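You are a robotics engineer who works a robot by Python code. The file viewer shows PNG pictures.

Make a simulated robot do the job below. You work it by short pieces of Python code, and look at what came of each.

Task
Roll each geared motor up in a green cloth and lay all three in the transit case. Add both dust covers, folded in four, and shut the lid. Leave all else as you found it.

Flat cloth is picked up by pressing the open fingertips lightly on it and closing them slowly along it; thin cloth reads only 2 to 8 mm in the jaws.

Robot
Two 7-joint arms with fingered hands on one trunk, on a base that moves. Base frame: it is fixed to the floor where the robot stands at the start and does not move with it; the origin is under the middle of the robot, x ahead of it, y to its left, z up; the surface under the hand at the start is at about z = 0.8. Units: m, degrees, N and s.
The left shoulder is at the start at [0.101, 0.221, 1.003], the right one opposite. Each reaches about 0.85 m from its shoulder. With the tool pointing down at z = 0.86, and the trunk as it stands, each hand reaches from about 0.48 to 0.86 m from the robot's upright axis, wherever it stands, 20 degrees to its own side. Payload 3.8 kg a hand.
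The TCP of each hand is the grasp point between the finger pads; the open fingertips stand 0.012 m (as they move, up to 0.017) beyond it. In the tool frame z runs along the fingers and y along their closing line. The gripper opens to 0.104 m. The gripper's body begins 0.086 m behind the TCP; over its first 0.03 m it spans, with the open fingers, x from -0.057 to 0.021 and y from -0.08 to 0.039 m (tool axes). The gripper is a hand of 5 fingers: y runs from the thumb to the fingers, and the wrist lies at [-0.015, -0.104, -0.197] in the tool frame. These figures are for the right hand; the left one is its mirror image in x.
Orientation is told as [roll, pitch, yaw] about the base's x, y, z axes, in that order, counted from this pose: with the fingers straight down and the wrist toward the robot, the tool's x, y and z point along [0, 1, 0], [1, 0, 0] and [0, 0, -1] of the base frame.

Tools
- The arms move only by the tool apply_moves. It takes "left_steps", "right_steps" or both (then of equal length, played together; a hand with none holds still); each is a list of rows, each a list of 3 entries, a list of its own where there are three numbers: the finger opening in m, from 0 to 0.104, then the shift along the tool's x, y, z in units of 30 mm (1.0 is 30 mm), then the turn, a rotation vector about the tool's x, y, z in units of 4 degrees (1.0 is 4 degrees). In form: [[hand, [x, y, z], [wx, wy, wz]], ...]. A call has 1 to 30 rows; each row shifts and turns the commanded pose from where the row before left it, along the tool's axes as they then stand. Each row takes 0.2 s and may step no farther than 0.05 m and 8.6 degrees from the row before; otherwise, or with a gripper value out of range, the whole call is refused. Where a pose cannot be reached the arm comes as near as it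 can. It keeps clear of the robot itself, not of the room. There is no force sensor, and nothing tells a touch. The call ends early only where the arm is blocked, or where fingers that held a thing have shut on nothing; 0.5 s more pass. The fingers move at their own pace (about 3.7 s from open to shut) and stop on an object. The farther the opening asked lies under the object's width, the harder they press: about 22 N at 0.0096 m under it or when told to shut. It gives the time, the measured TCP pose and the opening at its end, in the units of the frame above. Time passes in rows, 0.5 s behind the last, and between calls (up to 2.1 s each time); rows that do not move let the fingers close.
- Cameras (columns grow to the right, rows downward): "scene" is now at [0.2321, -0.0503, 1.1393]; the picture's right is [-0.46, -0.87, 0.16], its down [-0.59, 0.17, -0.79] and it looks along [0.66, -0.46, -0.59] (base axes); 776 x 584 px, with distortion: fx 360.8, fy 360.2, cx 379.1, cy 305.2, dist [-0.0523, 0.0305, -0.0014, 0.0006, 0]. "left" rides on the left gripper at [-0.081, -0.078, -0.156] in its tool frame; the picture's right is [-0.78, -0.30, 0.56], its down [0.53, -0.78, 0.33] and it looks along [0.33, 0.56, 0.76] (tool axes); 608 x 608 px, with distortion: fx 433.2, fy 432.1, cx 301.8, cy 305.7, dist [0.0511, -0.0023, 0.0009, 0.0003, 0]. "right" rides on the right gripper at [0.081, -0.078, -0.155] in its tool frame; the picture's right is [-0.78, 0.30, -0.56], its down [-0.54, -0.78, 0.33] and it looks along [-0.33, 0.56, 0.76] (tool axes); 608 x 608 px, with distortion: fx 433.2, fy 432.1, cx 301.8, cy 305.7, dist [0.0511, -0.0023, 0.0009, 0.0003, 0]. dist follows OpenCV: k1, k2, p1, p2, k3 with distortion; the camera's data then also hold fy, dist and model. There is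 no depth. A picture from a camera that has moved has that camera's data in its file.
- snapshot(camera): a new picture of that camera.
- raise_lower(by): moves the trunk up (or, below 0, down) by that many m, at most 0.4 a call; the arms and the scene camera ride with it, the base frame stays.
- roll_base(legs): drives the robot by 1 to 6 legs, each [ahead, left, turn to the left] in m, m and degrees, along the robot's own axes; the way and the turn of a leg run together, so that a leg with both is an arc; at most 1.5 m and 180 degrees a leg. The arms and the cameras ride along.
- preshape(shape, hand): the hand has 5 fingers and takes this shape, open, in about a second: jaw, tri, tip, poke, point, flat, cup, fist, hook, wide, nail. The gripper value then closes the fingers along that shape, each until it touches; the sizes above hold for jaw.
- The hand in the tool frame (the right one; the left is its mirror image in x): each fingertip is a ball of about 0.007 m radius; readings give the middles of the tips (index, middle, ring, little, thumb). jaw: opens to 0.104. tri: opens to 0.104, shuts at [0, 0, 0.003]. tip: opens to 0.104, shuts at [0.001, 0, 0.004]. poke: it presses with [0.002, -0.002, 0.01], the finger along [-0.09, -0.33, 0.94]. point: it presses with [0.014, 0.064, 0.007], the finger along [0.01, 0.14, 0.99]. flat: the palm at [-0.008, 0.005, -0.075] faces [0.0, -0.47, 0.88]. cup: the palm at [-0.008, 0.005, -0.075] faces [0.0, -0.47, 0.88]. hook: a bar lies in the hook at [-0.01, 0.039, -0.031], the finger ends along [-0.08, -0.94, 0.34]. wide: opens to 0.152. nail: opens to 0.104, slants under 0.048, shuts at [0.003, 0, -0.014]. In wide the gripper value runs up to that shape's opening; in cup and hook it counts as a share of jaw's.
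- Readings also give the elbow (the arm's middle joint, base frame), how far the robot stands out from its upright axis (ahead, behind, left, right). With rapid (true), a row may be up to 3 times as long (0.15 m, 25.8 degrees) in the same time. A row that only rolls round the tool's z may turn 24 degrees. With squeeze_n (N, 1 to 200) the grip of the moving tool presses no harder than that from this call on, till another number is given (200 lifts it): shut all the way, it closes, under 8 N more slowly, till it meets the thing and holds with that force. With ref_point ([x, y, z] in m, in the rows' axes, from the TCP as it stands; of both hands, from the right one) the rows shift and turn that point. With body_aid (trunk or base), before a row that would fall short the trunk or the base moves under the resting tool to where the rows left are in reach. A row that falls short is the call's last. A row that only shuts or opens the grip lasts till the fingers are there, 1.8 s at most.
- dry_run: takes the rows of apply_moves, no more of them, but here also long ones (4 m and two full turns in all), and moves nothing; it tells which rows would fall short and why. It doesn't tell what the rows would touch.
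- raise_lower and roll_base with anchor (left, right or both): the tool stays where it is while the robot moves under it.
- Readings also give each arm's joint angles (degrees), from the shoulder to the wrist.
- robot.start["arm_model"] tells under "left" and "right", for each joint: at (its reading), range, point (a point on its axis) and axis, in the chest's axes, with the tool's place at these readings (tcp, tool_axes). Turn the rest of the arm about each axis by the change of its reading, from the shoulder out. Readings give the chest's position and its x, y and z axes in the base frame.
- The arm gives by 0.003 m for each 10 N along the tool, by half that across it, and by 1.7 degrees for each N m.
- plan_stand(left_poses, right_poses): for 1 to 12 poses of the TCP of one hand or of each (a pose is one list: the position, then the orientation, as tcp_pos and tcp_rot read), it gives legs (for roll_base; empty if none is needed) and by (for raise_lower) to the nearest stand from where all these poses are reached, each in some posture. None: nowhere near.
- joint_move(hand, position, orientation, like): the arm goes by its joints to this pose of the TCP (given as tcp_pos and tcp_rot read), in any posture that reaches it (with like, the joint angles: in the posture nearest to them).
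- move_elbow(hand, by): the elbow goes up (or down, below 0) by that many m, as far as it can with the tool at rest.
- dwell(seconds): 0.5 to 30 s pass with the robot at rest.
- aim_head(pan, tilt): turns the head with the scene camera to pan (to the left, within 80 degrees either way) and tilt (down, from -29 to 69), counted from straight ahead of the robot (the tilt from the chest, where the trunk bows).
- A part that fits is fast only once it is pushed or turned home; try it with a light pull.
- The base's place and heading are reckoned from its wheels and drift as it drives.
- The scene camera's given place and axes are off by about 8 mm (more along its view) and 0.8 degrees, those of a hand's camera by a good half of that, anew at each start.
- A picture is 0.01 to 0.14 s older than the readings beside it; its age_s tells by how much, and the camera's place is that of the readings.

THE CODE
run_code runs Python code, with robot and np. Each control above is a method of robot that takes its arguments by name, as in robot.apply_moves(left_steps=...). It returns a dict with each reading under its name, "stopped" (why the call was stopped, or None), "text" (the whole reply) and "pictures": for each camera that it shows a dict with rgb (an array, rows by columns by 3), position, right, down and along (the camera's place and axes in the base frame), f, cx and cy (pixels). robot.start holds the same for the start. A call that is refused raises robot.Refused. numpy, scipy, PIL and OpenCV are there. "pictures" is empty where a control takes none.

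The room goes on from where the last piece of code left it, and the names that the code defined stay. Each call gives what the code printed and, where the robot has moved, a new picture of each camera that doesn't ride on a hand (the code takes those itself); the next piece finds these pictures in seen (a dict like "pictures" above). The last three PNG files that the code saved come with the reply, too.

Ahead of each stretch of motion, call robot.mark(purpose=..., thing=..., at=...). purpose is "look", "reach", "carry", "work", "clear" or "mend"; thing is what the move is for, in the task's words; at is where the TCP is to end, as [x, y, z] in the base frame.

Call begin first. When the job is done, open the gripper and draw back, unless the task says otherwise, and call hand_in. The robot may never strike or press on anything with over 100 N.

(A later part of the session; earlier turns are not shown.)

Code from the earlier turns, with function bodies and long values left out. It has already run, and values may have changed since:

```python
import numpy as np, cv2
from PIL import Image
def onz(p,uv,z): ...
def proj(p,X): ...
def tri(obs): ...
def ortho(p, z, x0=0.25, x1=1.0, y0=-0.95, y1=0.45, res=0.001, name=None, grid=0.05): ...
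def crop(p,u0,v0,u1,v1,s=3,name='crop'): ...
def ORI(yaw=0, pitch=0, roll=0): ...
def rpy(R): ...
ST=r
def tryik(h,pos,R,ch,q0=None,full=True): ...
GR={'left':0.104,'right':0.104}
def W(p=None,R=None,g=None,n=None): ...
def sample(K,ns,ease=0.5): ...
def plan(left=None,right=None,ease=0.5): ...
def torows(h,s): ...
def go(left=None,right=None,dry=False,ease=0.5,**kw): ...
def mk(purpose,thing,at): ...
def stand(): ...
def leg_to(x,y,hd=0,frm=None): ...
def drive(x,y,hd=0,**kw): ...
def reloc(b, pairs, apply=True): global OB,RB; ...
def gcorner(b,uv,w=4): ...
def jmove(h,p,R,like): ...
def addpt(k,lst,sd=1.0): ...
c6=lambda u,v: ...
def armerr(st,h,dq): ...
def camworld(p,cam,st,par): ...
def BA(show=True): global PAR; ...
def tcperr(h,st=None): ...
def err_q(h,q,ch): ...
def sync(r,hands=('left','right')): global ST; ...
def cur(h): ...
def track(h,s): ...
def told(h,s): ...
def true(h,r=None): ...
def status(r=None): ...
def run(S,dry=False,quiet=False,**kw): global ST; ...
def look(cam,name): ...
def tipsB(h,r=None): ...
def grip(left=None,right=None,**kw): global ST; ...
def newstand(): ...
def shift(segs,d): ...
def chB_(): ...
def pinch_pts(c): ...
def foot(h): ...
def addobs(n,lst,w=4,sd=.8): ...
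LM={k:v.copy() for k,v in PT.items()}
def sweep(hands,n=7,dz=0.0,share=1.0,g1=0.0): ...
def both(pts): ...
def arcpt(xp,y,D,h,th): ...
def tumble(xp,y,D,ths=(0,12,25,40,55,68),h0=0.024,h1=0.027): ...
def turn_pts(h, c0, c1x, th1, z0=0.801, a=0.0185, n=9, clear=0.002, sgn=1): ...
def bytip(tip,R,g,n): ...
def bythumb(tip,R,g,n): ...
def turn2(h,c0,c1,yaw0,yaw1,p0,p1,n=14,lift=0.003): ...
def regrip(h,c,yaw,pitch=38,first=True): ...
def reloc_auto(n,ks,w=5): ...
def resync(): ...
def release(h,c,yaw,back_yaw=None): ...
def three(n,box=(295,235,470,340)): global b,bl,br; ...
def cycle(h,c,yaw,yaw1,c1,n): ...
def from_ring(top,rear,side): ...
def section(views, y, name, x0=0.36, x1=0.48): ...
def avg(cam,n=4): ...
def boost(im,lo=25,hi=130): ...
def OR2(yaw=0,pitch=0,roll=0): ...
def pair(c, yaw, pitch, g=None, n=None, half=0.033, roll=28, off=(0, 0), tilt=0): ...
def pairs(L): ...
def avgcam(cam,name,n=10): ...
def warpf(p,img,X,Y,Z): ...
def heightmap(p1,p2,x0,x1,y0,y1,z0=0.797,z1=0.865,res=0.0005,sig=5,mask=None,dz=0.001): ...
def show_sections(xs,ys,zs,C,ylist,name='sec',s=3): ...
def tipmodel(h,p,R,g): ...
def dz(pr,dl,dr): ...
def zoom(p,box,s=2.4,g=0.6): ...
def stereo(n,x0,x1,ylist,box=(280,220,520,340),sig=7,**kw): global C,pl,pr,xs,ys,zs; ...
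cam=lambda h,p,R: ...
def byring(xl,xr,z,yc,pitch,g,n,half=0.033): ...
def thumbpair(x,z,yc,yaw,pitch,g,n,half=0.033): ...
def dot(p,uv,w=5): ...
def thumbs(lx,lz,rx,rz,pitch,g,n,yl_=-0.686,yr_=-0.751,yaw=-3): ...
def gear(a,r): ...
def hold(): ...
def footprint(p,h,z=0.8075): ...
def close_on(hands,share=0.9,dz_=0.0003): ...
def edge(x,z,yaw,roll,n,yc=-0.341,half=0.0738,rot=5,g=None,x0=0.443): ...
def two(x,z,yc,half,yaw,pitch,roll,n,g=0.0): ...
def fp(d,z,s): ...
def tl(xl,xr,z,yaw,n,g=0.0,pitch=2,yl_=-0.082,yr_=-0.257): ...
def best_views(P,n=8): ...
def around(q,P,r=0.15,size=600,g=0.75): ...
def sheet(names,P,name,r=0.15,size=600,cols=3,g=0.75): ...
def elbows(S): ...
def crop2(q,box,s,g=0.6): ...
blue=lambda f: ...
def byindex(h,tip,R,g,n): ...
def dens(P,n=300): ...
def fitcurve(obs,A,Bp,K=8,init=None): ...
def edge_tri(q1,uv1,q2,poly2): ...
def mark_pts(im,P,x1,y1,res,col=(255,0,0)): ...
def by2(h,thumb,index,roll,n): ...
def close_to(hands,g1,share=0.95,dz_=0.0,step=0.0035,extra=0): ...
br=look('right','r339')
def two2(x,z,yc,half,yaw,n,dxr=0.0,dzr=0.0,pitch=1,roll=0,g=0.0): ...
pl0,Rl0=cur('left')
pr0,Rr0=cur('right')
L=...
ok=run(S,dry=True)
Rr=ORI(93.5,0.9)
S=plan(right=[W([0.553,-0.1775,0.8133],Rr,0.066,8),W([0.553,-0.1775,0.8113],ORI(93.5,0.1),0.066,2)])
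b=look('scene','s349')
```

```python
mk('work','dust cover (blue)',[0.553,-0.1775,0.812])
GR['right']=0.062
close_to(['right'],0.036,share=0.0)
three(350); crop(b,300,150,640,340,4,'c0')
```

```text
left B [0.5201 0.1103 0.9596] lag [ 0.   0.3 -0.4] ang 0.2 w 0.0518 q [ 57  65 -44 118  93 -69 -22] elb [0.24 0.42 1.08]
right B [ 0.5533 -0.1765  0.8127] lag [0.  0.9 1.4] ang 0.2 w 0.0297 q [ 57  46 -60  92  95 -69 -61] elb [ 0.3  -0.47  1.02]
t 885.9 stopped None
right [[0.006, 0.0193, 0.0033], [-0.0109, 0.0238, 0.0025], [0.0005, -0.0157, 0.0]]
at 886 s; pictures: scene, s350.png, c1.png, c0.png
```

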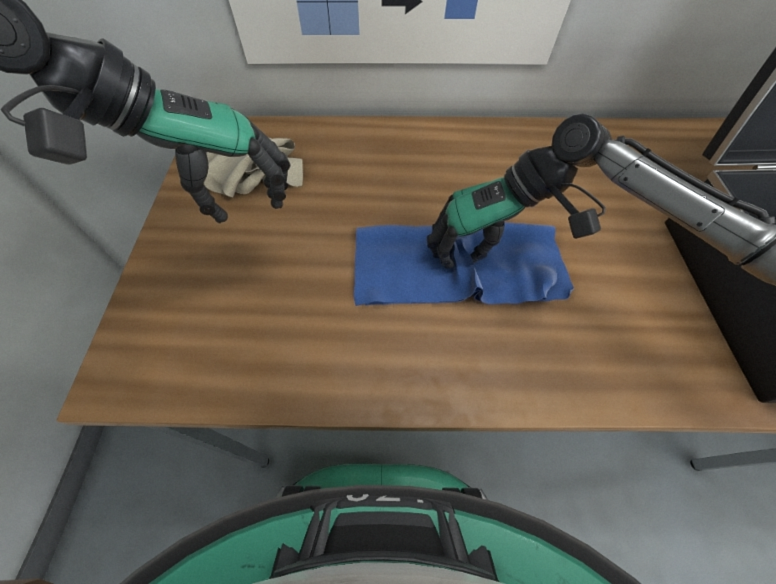

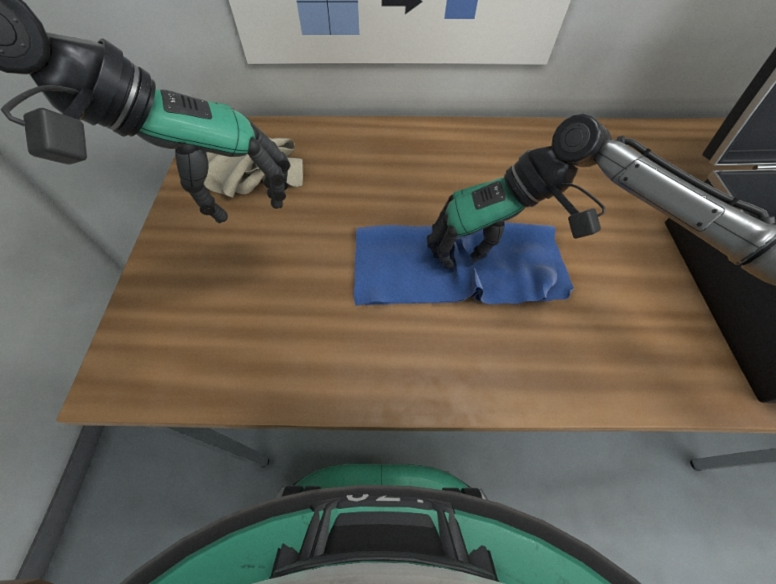

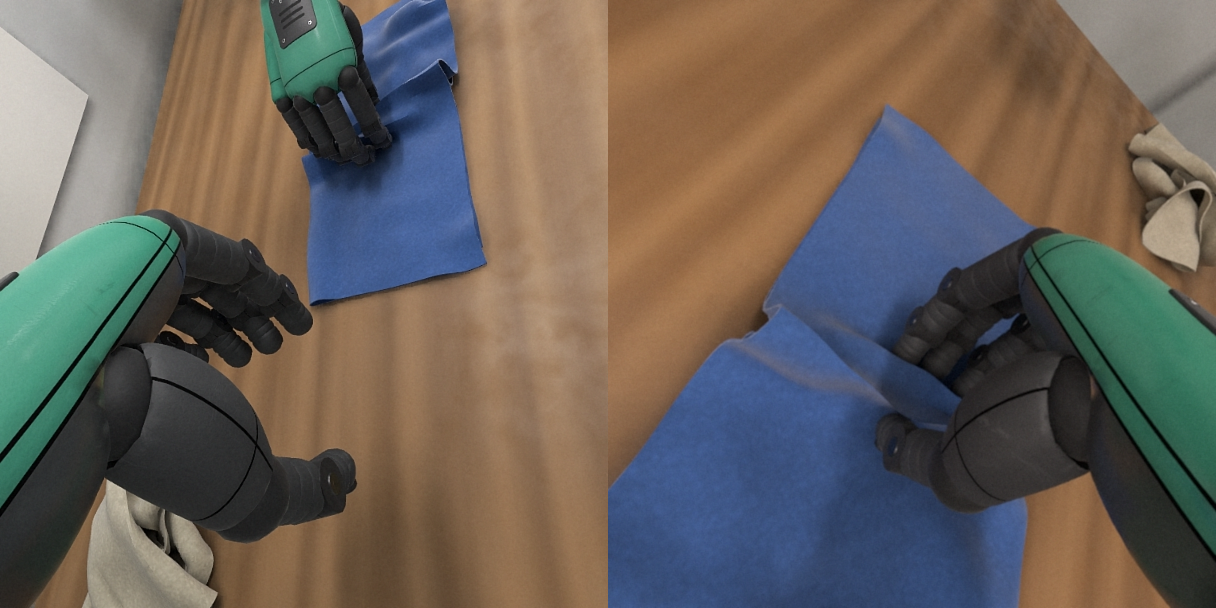

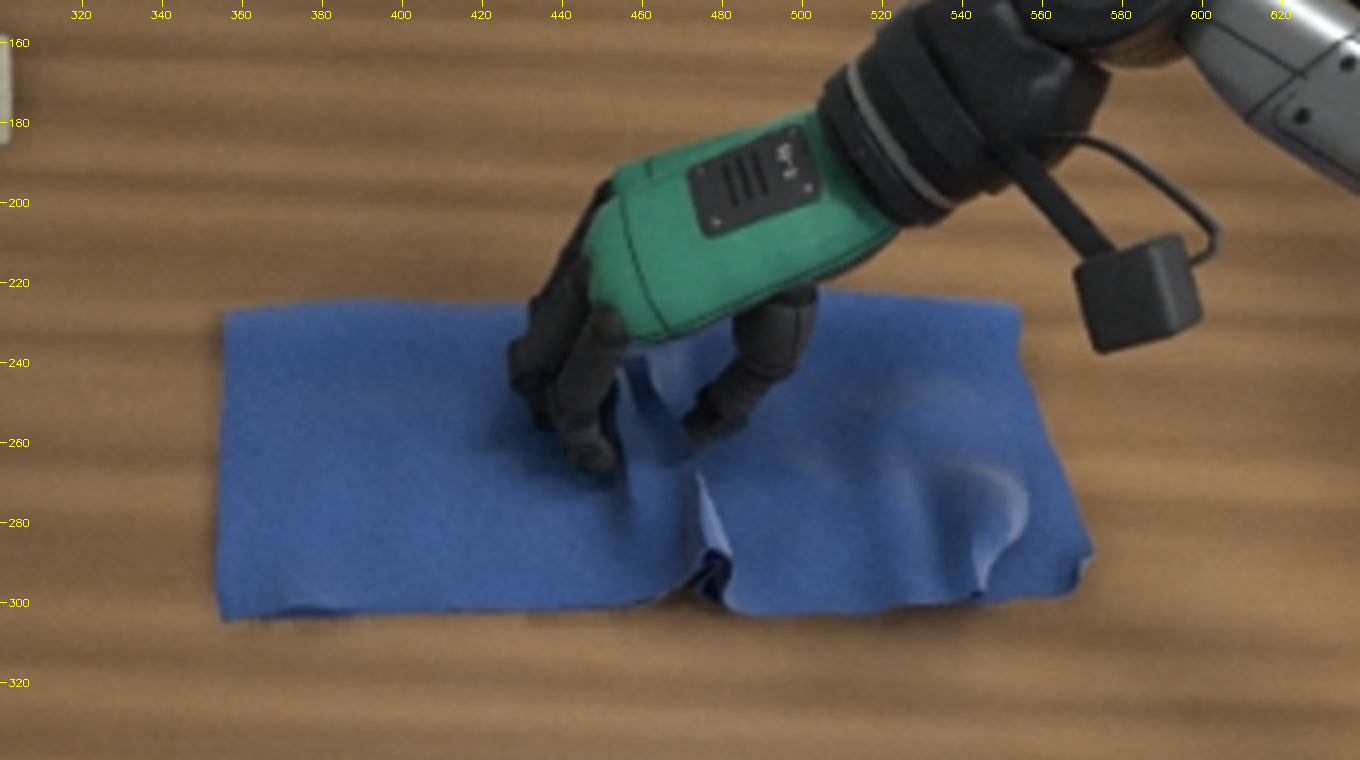

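```python
GR['right']=0.032
try: close_to(['right'],0.012,share=0.0,dz_=0.0008,extra=1)
except RuntimeError as e: print(e)
three(351); crop(b,300,150,640,340,4,'c0')
```

```text
left B [0.52   0.1102 0.9595] lag [-0.1  0.2 -0.5] ang 0.2 w 0.0518 q [ 57  65 -44 118  93 -69 -22] elb [0.24 0.42 1.08]
right B [ 0.5539 -0.1774  0.8132] lag [ 0.5 -0.1  1.1] ang 0.2 w 0.0092 q [ 57  46 -59  92  95 -69 -62] elb [ 0.3  -0.47  1.02]
t 889.0 stopped None
right [[0.007, 0.0118, 0.0044], [-0.011, 0.0129, 0.0029], [0.0001, -0.0043, 0.0003]]
at 889 s; pictures: scene, s351.png, c1.png, c0.png
```

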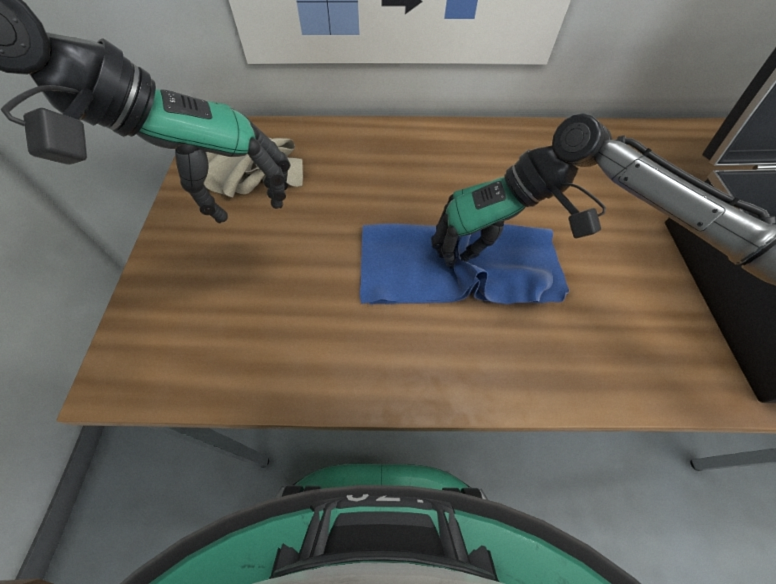

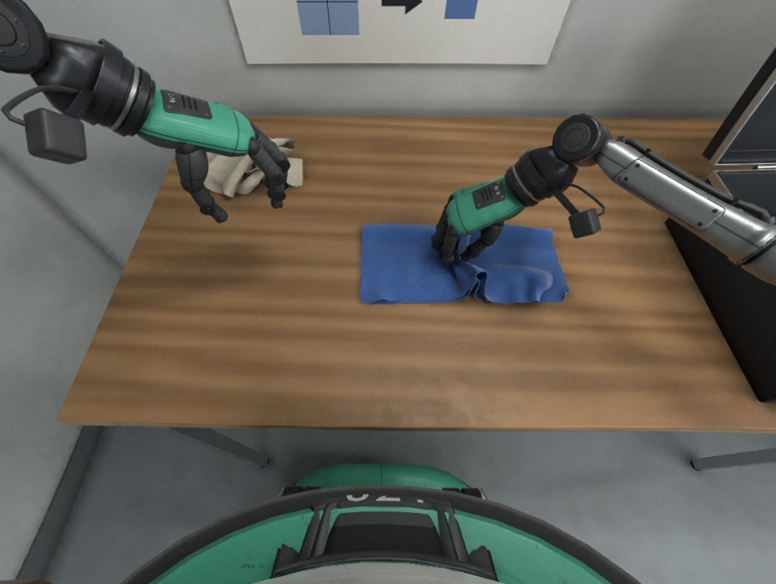

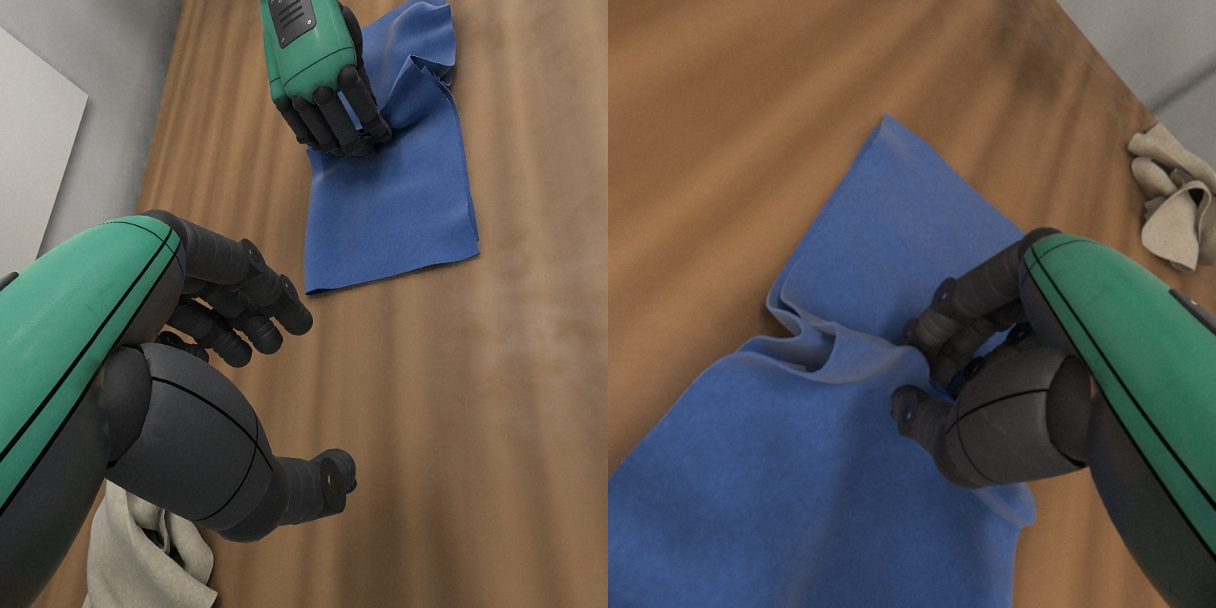

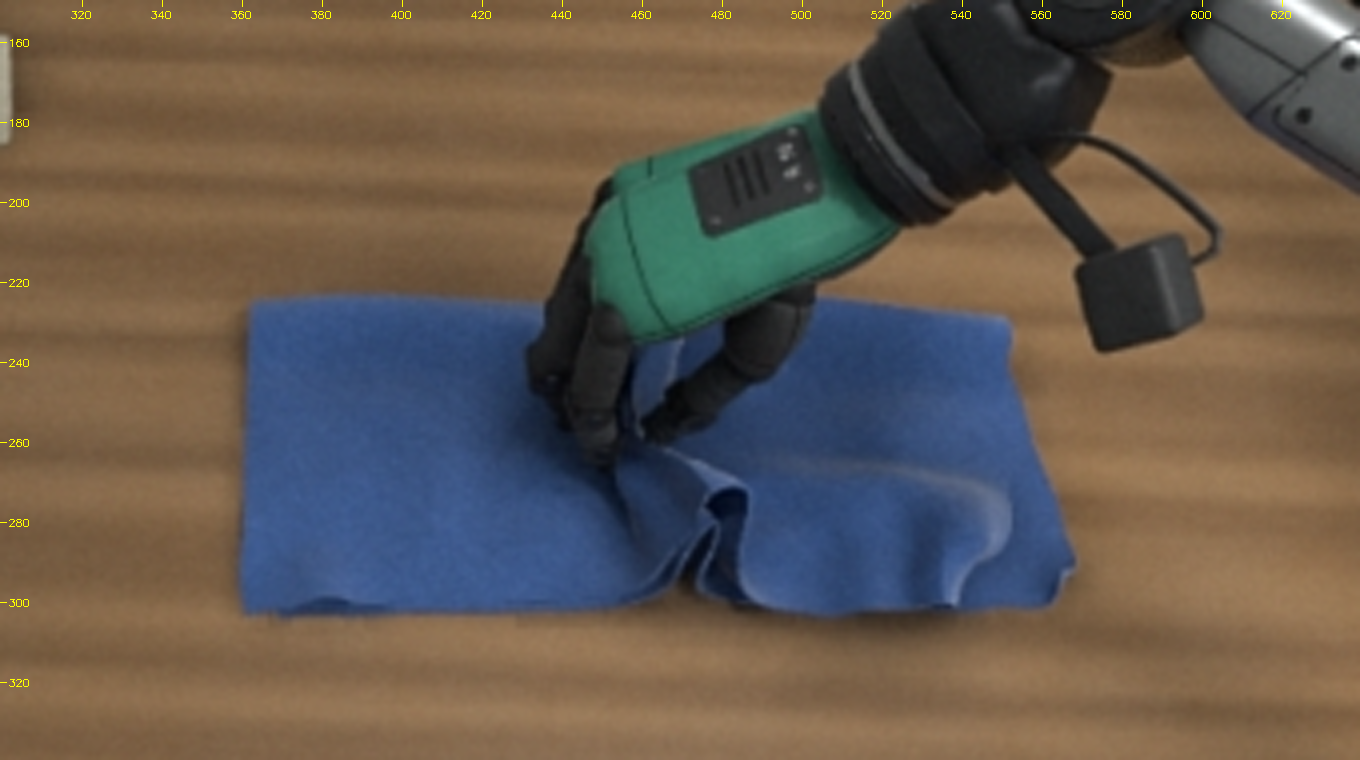

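```python
mk('work','dust cover (blue)',[0.553,-0.1775,0.92])
S=plan(right=[W([0.553,-0.1775,0.85],ORI(93,0.5),0.0,4),W([0.553,-0.1775,0.92],ORI(92,0.5),0.0,5)])
try: run(S)
except RuntimeError as e: print(e)
three(352); crop(b,330,130,640,340,4,'c0')
```

```text
left B [0.5203 0.1101 0.9594] lag [ 0.3  0.1 -0.6] ang 0.2 w 0.0518 q [ 58  66 -45 118  94 -69 -22] elb [0.25 0.42 1.08]
right B [ 0.5523 -0.1775  0.9192] lag [-0.7 -0.1 -0.8] ang 0.3 w 0.0073 q [ 66  50 -56  99 100 -77 -51] elb [ 0.31 -0.48  1.06]
t 891.5 stopped None
at 892 s; pictures: scene, s352.png, c1.png, c0.png
```

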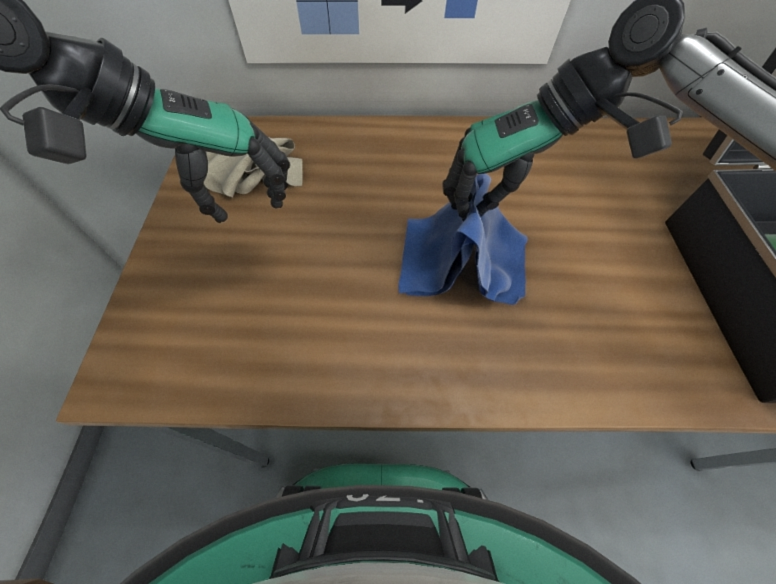

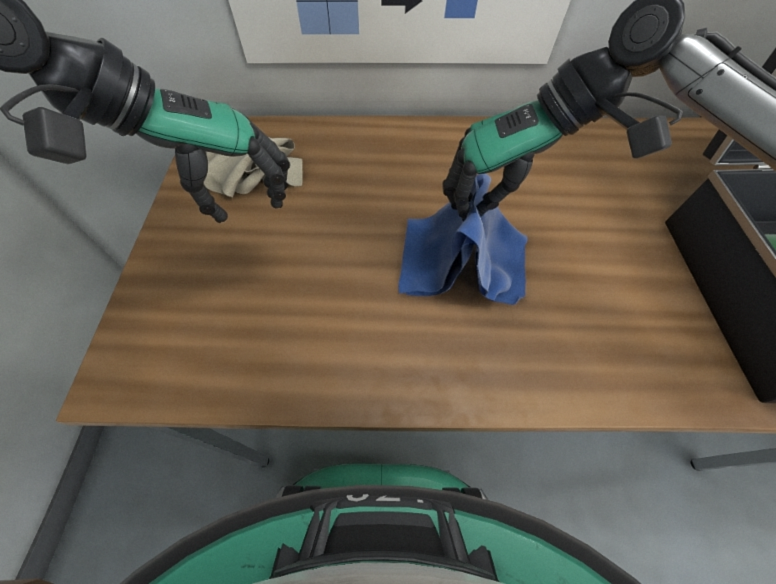

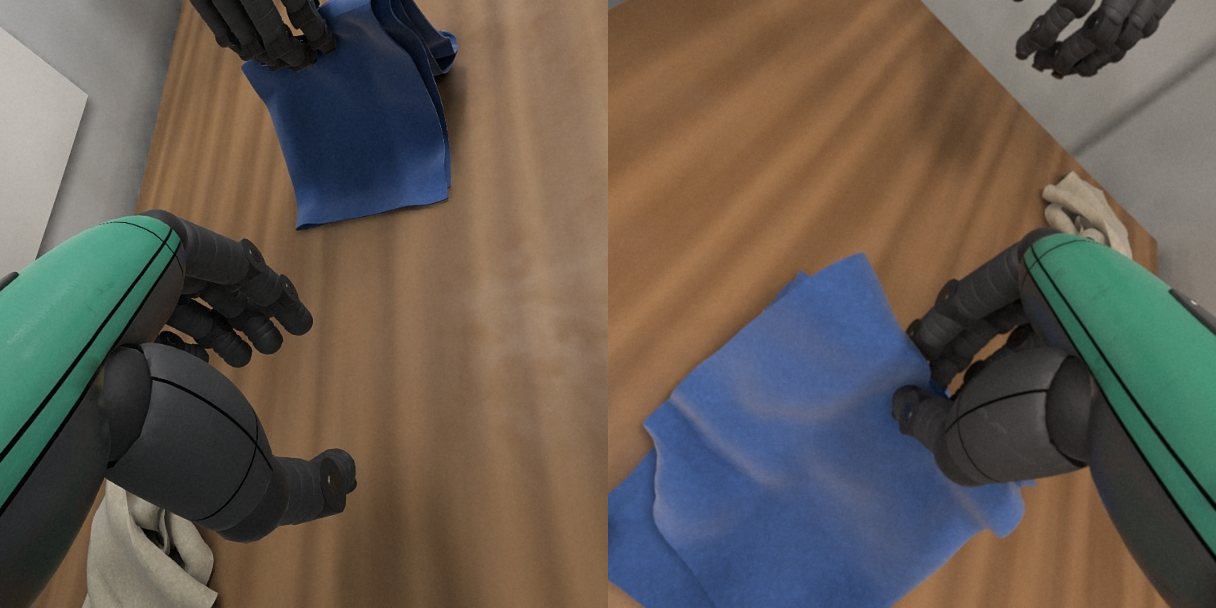

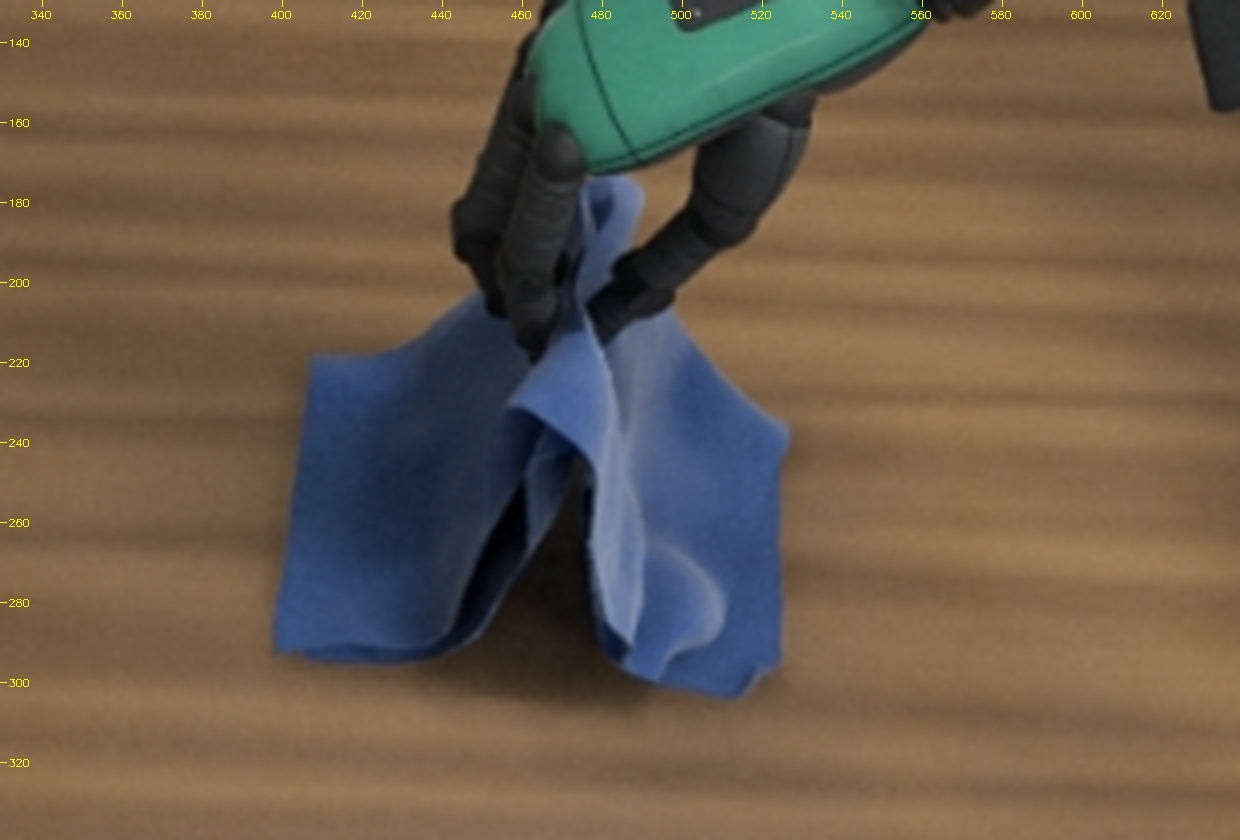

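```python
qr=np.array(ST['right_joint angles']); c0,Rc0=chB_()
for bx,by_ in [(0.075,-0.30),(0.075,-0.38),(0.04,-0.45),(0.0,-0.55)]:
    ch=(c0+[bx-stand()[0][0],by_-stand()[0][1],0],Rc0); print(bx,by_)
    for p,R in [([0.58,-0.93,1.12],ORI(0,10)),([0.60,-0.93,1.01],ORI(0,5)),([0.50,-0.93,0.91],ORI(0,-5)),([0.43,-0.93,0.825],ORI(0,-15)),([0.39,-0.93,1.01],ORI(0,0)),([0.56,-0.93,0.825],ORI(0,-20))]:
        print('  ',p,tryik('right',p,R,ch,qr))
```

```text
0.075 -0.3
   [0.58, -0.93, 1.12] OK  m 41 q[ 63  83 -23  68  89 -74 -20] elb[ 0.18 -0.81  1.15]
   [0.6, -0.93, 1.01] OK  m 49 q[ 46  78 -17  65  87 -66 -22] elb[ 0.19 -0.8   1.12]
   [0.5, -0.93, 0.91] OK  m 43 q[-10  69  35  80  79 -72 -23] elb[ 0.12 -0.8   1.06]
   [0.43, -0.93, 0.825] OK  m 46 q[ 60 101 -79  82 112 -45 -27] elb[ 0.11 -0.81  1.17]
   [0.39, -0.93, 1.01] OK  m 25 q[-27  57  74  97  80 -90 -25] elb[ 0.06 -0.78  1.04]
   [0.56, -0.93, 0.825] OK  m 43 q[ 60  66 -49  45  84 -69 -27] elb[ 0.25 -0.78  1.09]
0.075 -0.38
   [0.58, -0.93, 1.12] OK  m 50 q[ 58  93 -29  87  95 -65  -4] elb[ 0.14 -0.89  1.18]
   [0.6, -0.93, 1.01] OK  m 55 q[ 18  85   2  86  87 -60  -5] elb[ 0.16 -0.89  1.13]
   [0.5, -0.93, 0.91] OK  m 41 q[-16  63  39  98  72 -74  -9] elb[ 0.1  -0.87  1.04]
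   [0.43, -0.93, 0.825] OK  m 41 q[ 53 106 -74 101 100 -39  -7] elb[ 0.09 -0.89  1.2 ]
   [0.39, -0.93, 1.01] OK  m 24 q[-30  51  74 115  79 -91 -13] elb[ 0.03 -0.84  1.02]
   [0.56, -0.93, 0.825] OK  m 47 q[ 45  72 -40  70  80 -68  -8] elb[ 0.21 -0.87  1.08]
0.04 -0.45
   [0.58, -0.93, 1.12] OK  m 47 q[ 81  85 -48  94  83 -68   8] elb[ 0.14 -0.96  1.16]
   [0.6, -0.93, 1.01] OK  m 53 q[ 52  79 -31  91  77 -62   8] elb[ 0.16 -0.95  1.12]
   [0.5, -0.93, 0.91] OK  m 39 q[-12  70  27 105  70 -69   6] elb[ 0.09 -0.95  1.06]
   [0.43, -0.93, 0.825] OK  m 36 q[ 41 101 -59 108  87 -41  12] elb[ 0.09 -0.96  1.19]
   [0.39, -0.93, 1.01] OK  m 19 q[-28  54  66 125  76 -88   1] elb[ 0.01 -0.92  1.02]
   [0.56, -0.93, 0.825] OK  m 49 q[ 62  69 -60  75  79 -66   4] elb[ 0.2  -0.93  1.09]
0.0 -0.55
   [0.58, -0.93, 1.12] OK  m 44 q[ 95  74 -63  98  74 -71  24] elb[ 0.16 -1.04  1.16]
   [0.6, -0.93, 1.01] OK  m 49 q[ 78  71 -60  95  68 -64  24] elb[ 0.17 -1.04  1.13]
   [0.5, -0.93, 0.91] OK  m 34 q[ 30  79 -23 110  66 -64  27] elb[ 0.1  -1.05  1.1 ]
   [0.43, -0.93, 0.825] OK  m 30 q[ 31  87 -41 114  69 -56  32] elb[ 0.09 -1.06  1.13]
   [0.39, -0.93, 1.01] OK  m 10 q[-23  64  52 134  71 -85  22] elb[ 0.01 -1.04  1.05]
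   [0.56, -0.93, 0.825] OK  m 43 q[ 63  58 -58  78  68 -72  16] elb[ 0.21 -1.    1.07]
at 892 s; pictures: none, as the robot has not moved
```

```python
mk('carry','dust cover (blue)',[0.56,-0.30,1.125])
S=plan(right=[W([0.553,-0.18,1.0],ORI(88,0.5),0.0,5),W([0.56,-0.23,1.08],ORI(68,2),0.0,5),W([0.565,-0.31,1.125],ORI(42,3),0.0,6)])
ok=run(S,dry=True); elbows(S)
if ok:
    try: run(S)
    except RuntimeError as e: print(e)
    three(353); crop(b,440,0,740,260,4,'c0')
```

```text
16 rows: every row is in reach
right elbow zmin 1.06 end [ 0.25 -0.54  1.15] margin 33.0 j 5 qend [ 84.  70. -46. 107.  98. -81.  -4.]
left B [0.5205 0.1101 0.9592] lag [ 0.5  0.1 -0.8] ang 0.2 w 0.0518 q [ 58  66 -45 118  94 -69 -22] elb [0.25 0.42 1.08]
right B [ 0.564  -0.3104  1.125 ] lag [-1.1 -0.4 -0.1] ang 0.4 w 0.0073 q [ 81  70 -43 107  98 -82  -6] elb [ 0.25 -0.54  1.14]
t 895.4 stopped None
at 897 s; pictures: scene, s353.png, c1.png, c0.png
```

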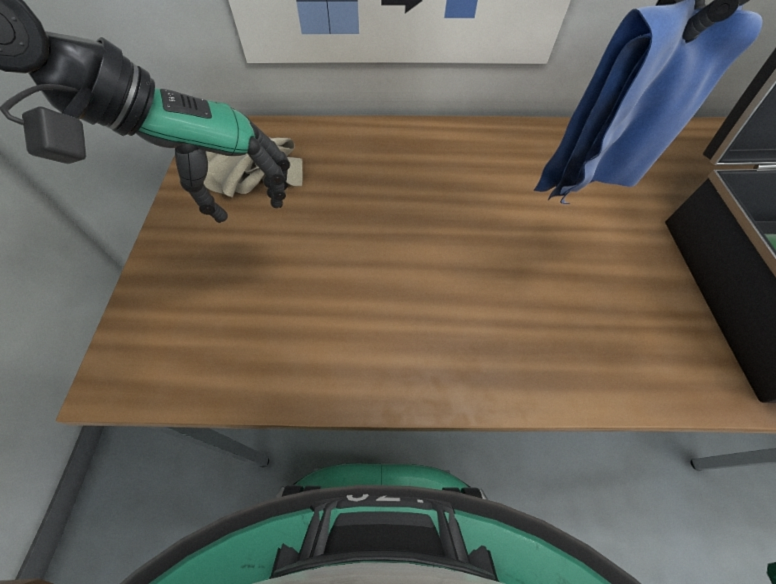

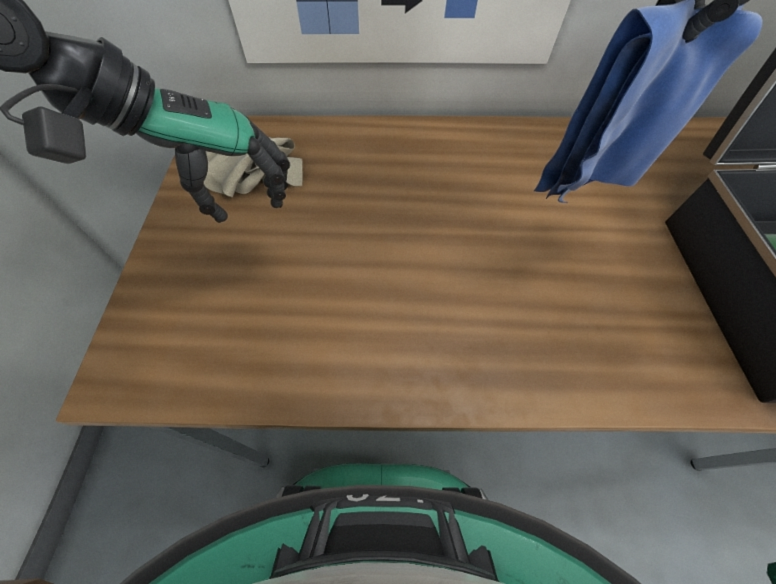

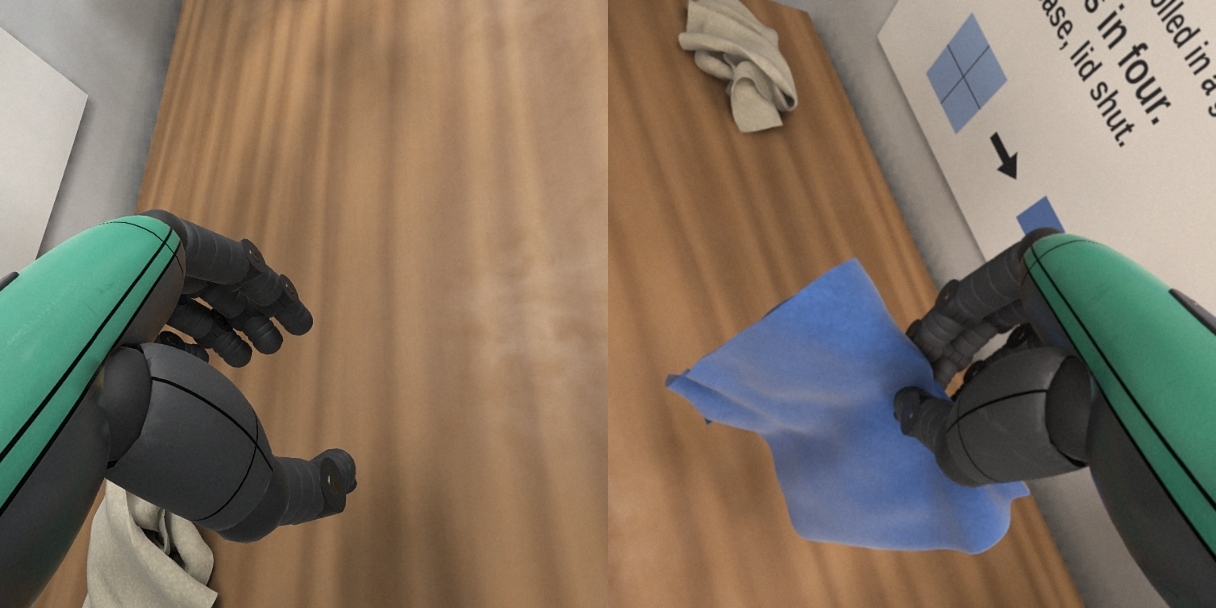

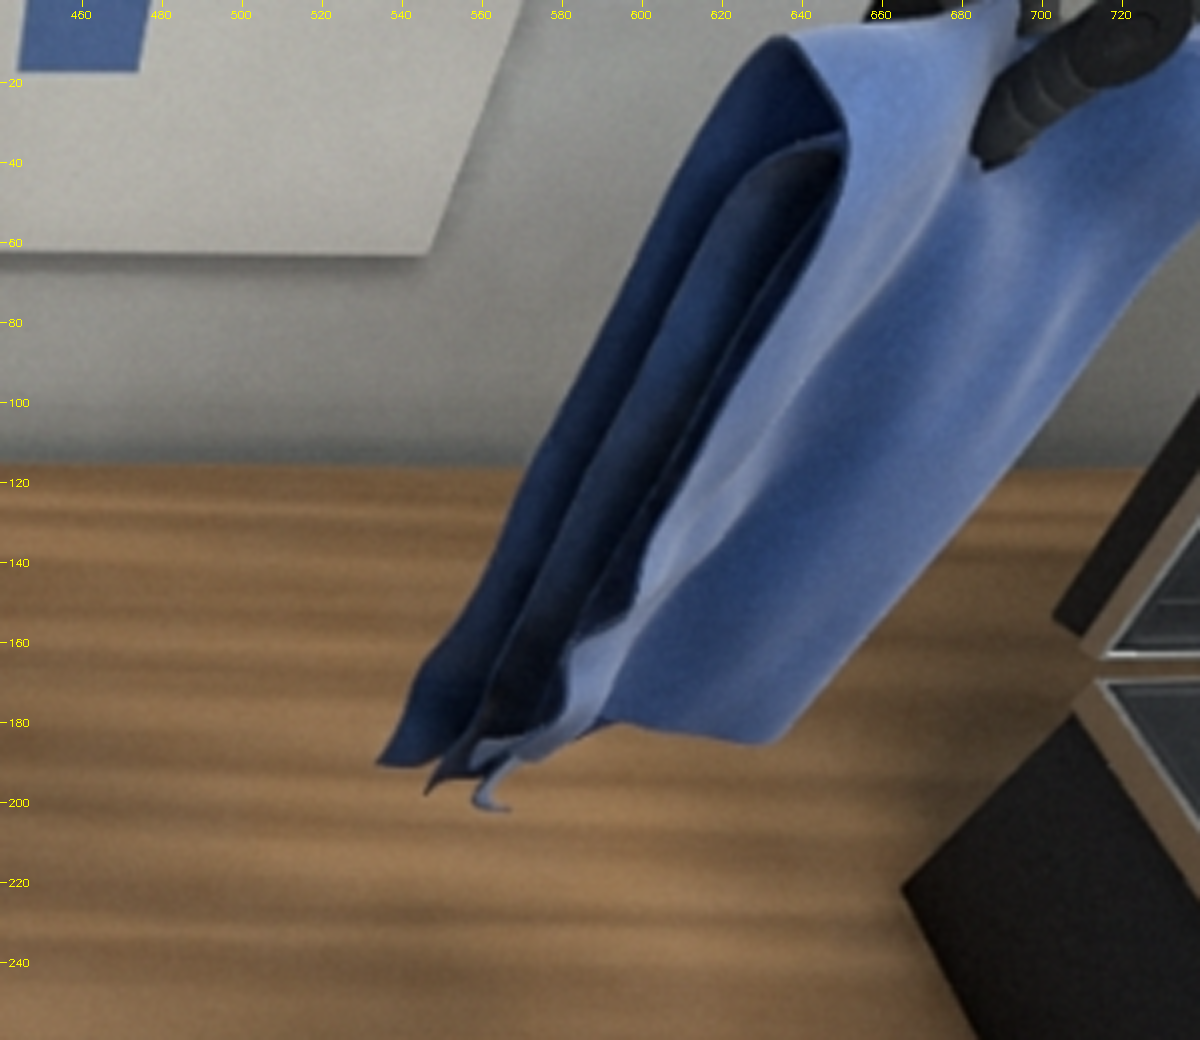

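```python
print(tri([(b,(632,185)),(br,(190,535))]),tri([(b,(557,186)),(br,(58,379))]),tri([(b,(567,202)),(br,(98,422))]),tri([(b,(635,8)),(br,(247,259))]))
mk('carry','dust cover (blue)',[0.565,-0.59,1.125])
drive(0.075,-0.345,0)
r=robot.aim_head(pan=-42,tilt=48); sync(r); status()
three(354)
```

```text
(array([ 0.5601, -0.3665,  0.9588]), [array([0.8, 0.6]), array([ 0.8, -2. ])]) (array([ 0.5088, -0.2448,  0.9982]), [array([2.6, 2.6]), array([ 4.1, -6.4])]) (array([ 0.528 , -0.2748,  0.9603]), [array([0.1, 0.1]), array([ 0.2, -0.3])]) (array([ 0.5517, -0.2518,  1.1424]), [array([0.1, 0.5]), array([ 0.5, -0.7])])
stand (array([ 0.079418  , -0.33996078]), np.float64(-0.059983457559360076)) None 899.9
left B [ 0.5208 -0.1773  0.9592] lag [0. 0. 0.] ang 0.0 w 0.0518 q [ 58  66 -45 118  94 -69 -22] elb [0.25 0.14 1.08]
right B [ 0.5639 -0.5979  1.1245] lag [0. 0. 0.] ang 0.0 w 0.0073 q [ 81  70 -43 107  98 -82  -5] elb [ 0.25 -0.83  1.14]
t 901.7 stopped None
at 903 s; pictures: scene, s354.png, c0.png, c1.png
```

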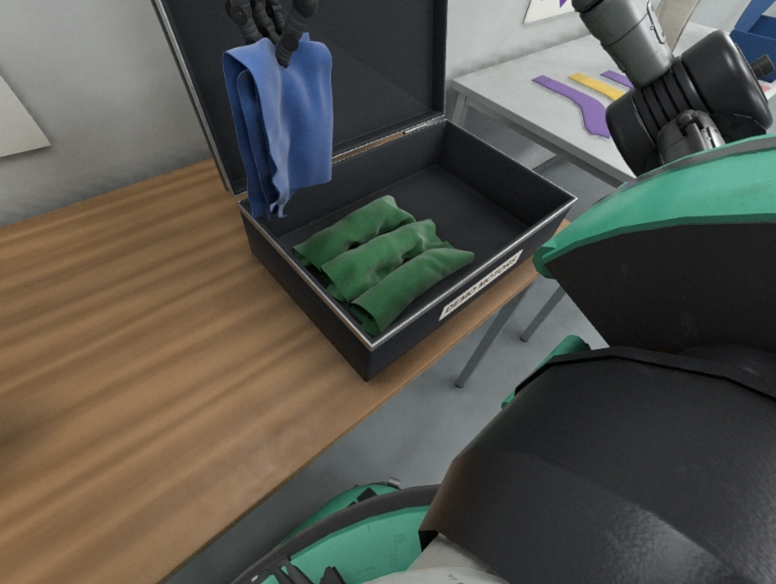

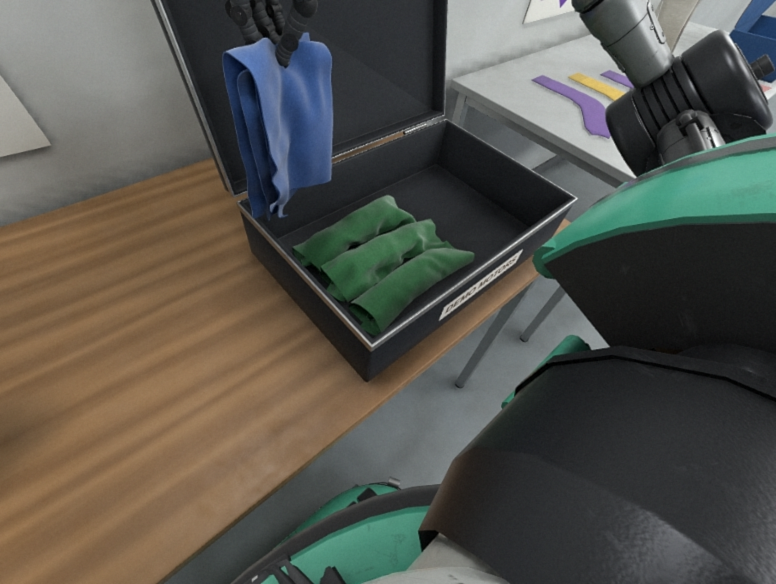

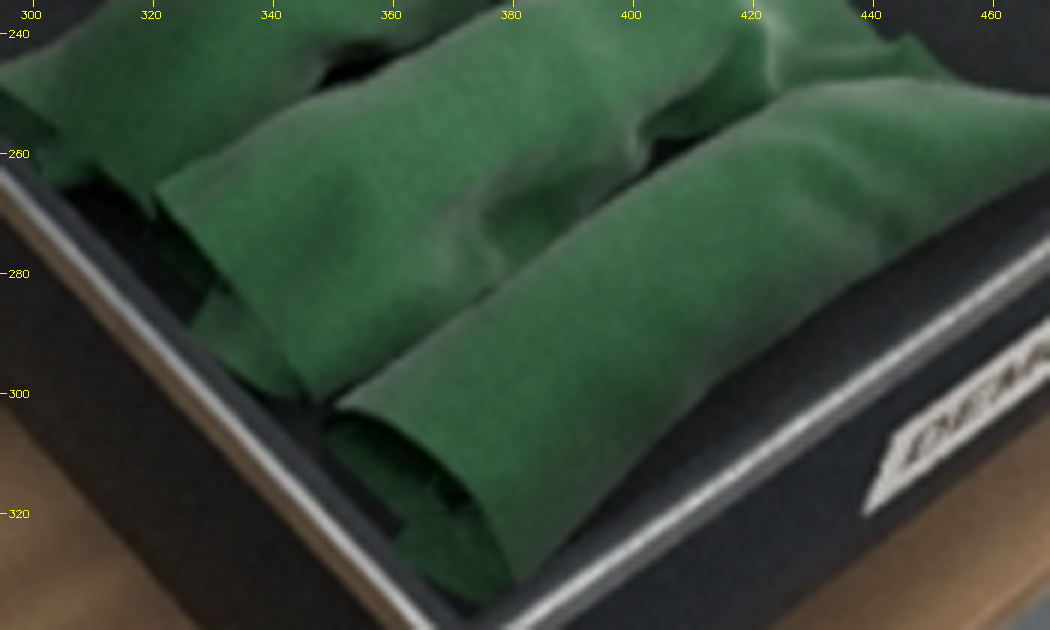

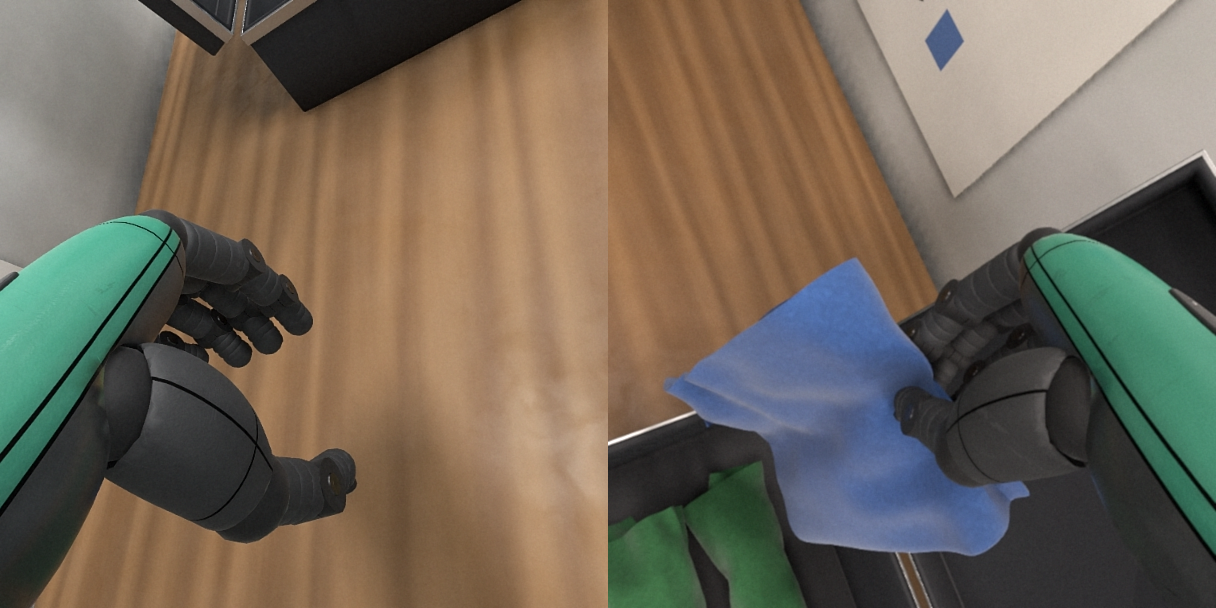

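```python
print(LM['Knl'],LM['Knr'],proj(b,LM['Knl']),proj(b,LM['Knr']),proj(b,LM['pbr']))
q=avgcam('scene','s355a',8)
Image.fromarray(crop2(q,(225,100,595,395),4)).save('c0.png')
Image.fromarray(np.hstack([ortho(q,0.905,0.30,0.70,-1.08,-0.50,0.0007,grid=0.05),ortho(dict(q,rgb=zoom(q,(0,0,776,584),1,0.5)),0.812,0.30,0.70,-1.08,-0.50,0.0007,grid=0.05)])).save('c1.png')
```

```text
[ 0.3311 -0.5492  0.7995] [ 0.3325 -1.0271  0.7995] [367.39764889 382.45244601] [548.8942128  242.50659104] [ 52.15072681 143.72161476]
at 903 s; pictures: s355a.png, c0.png, c1.png
```

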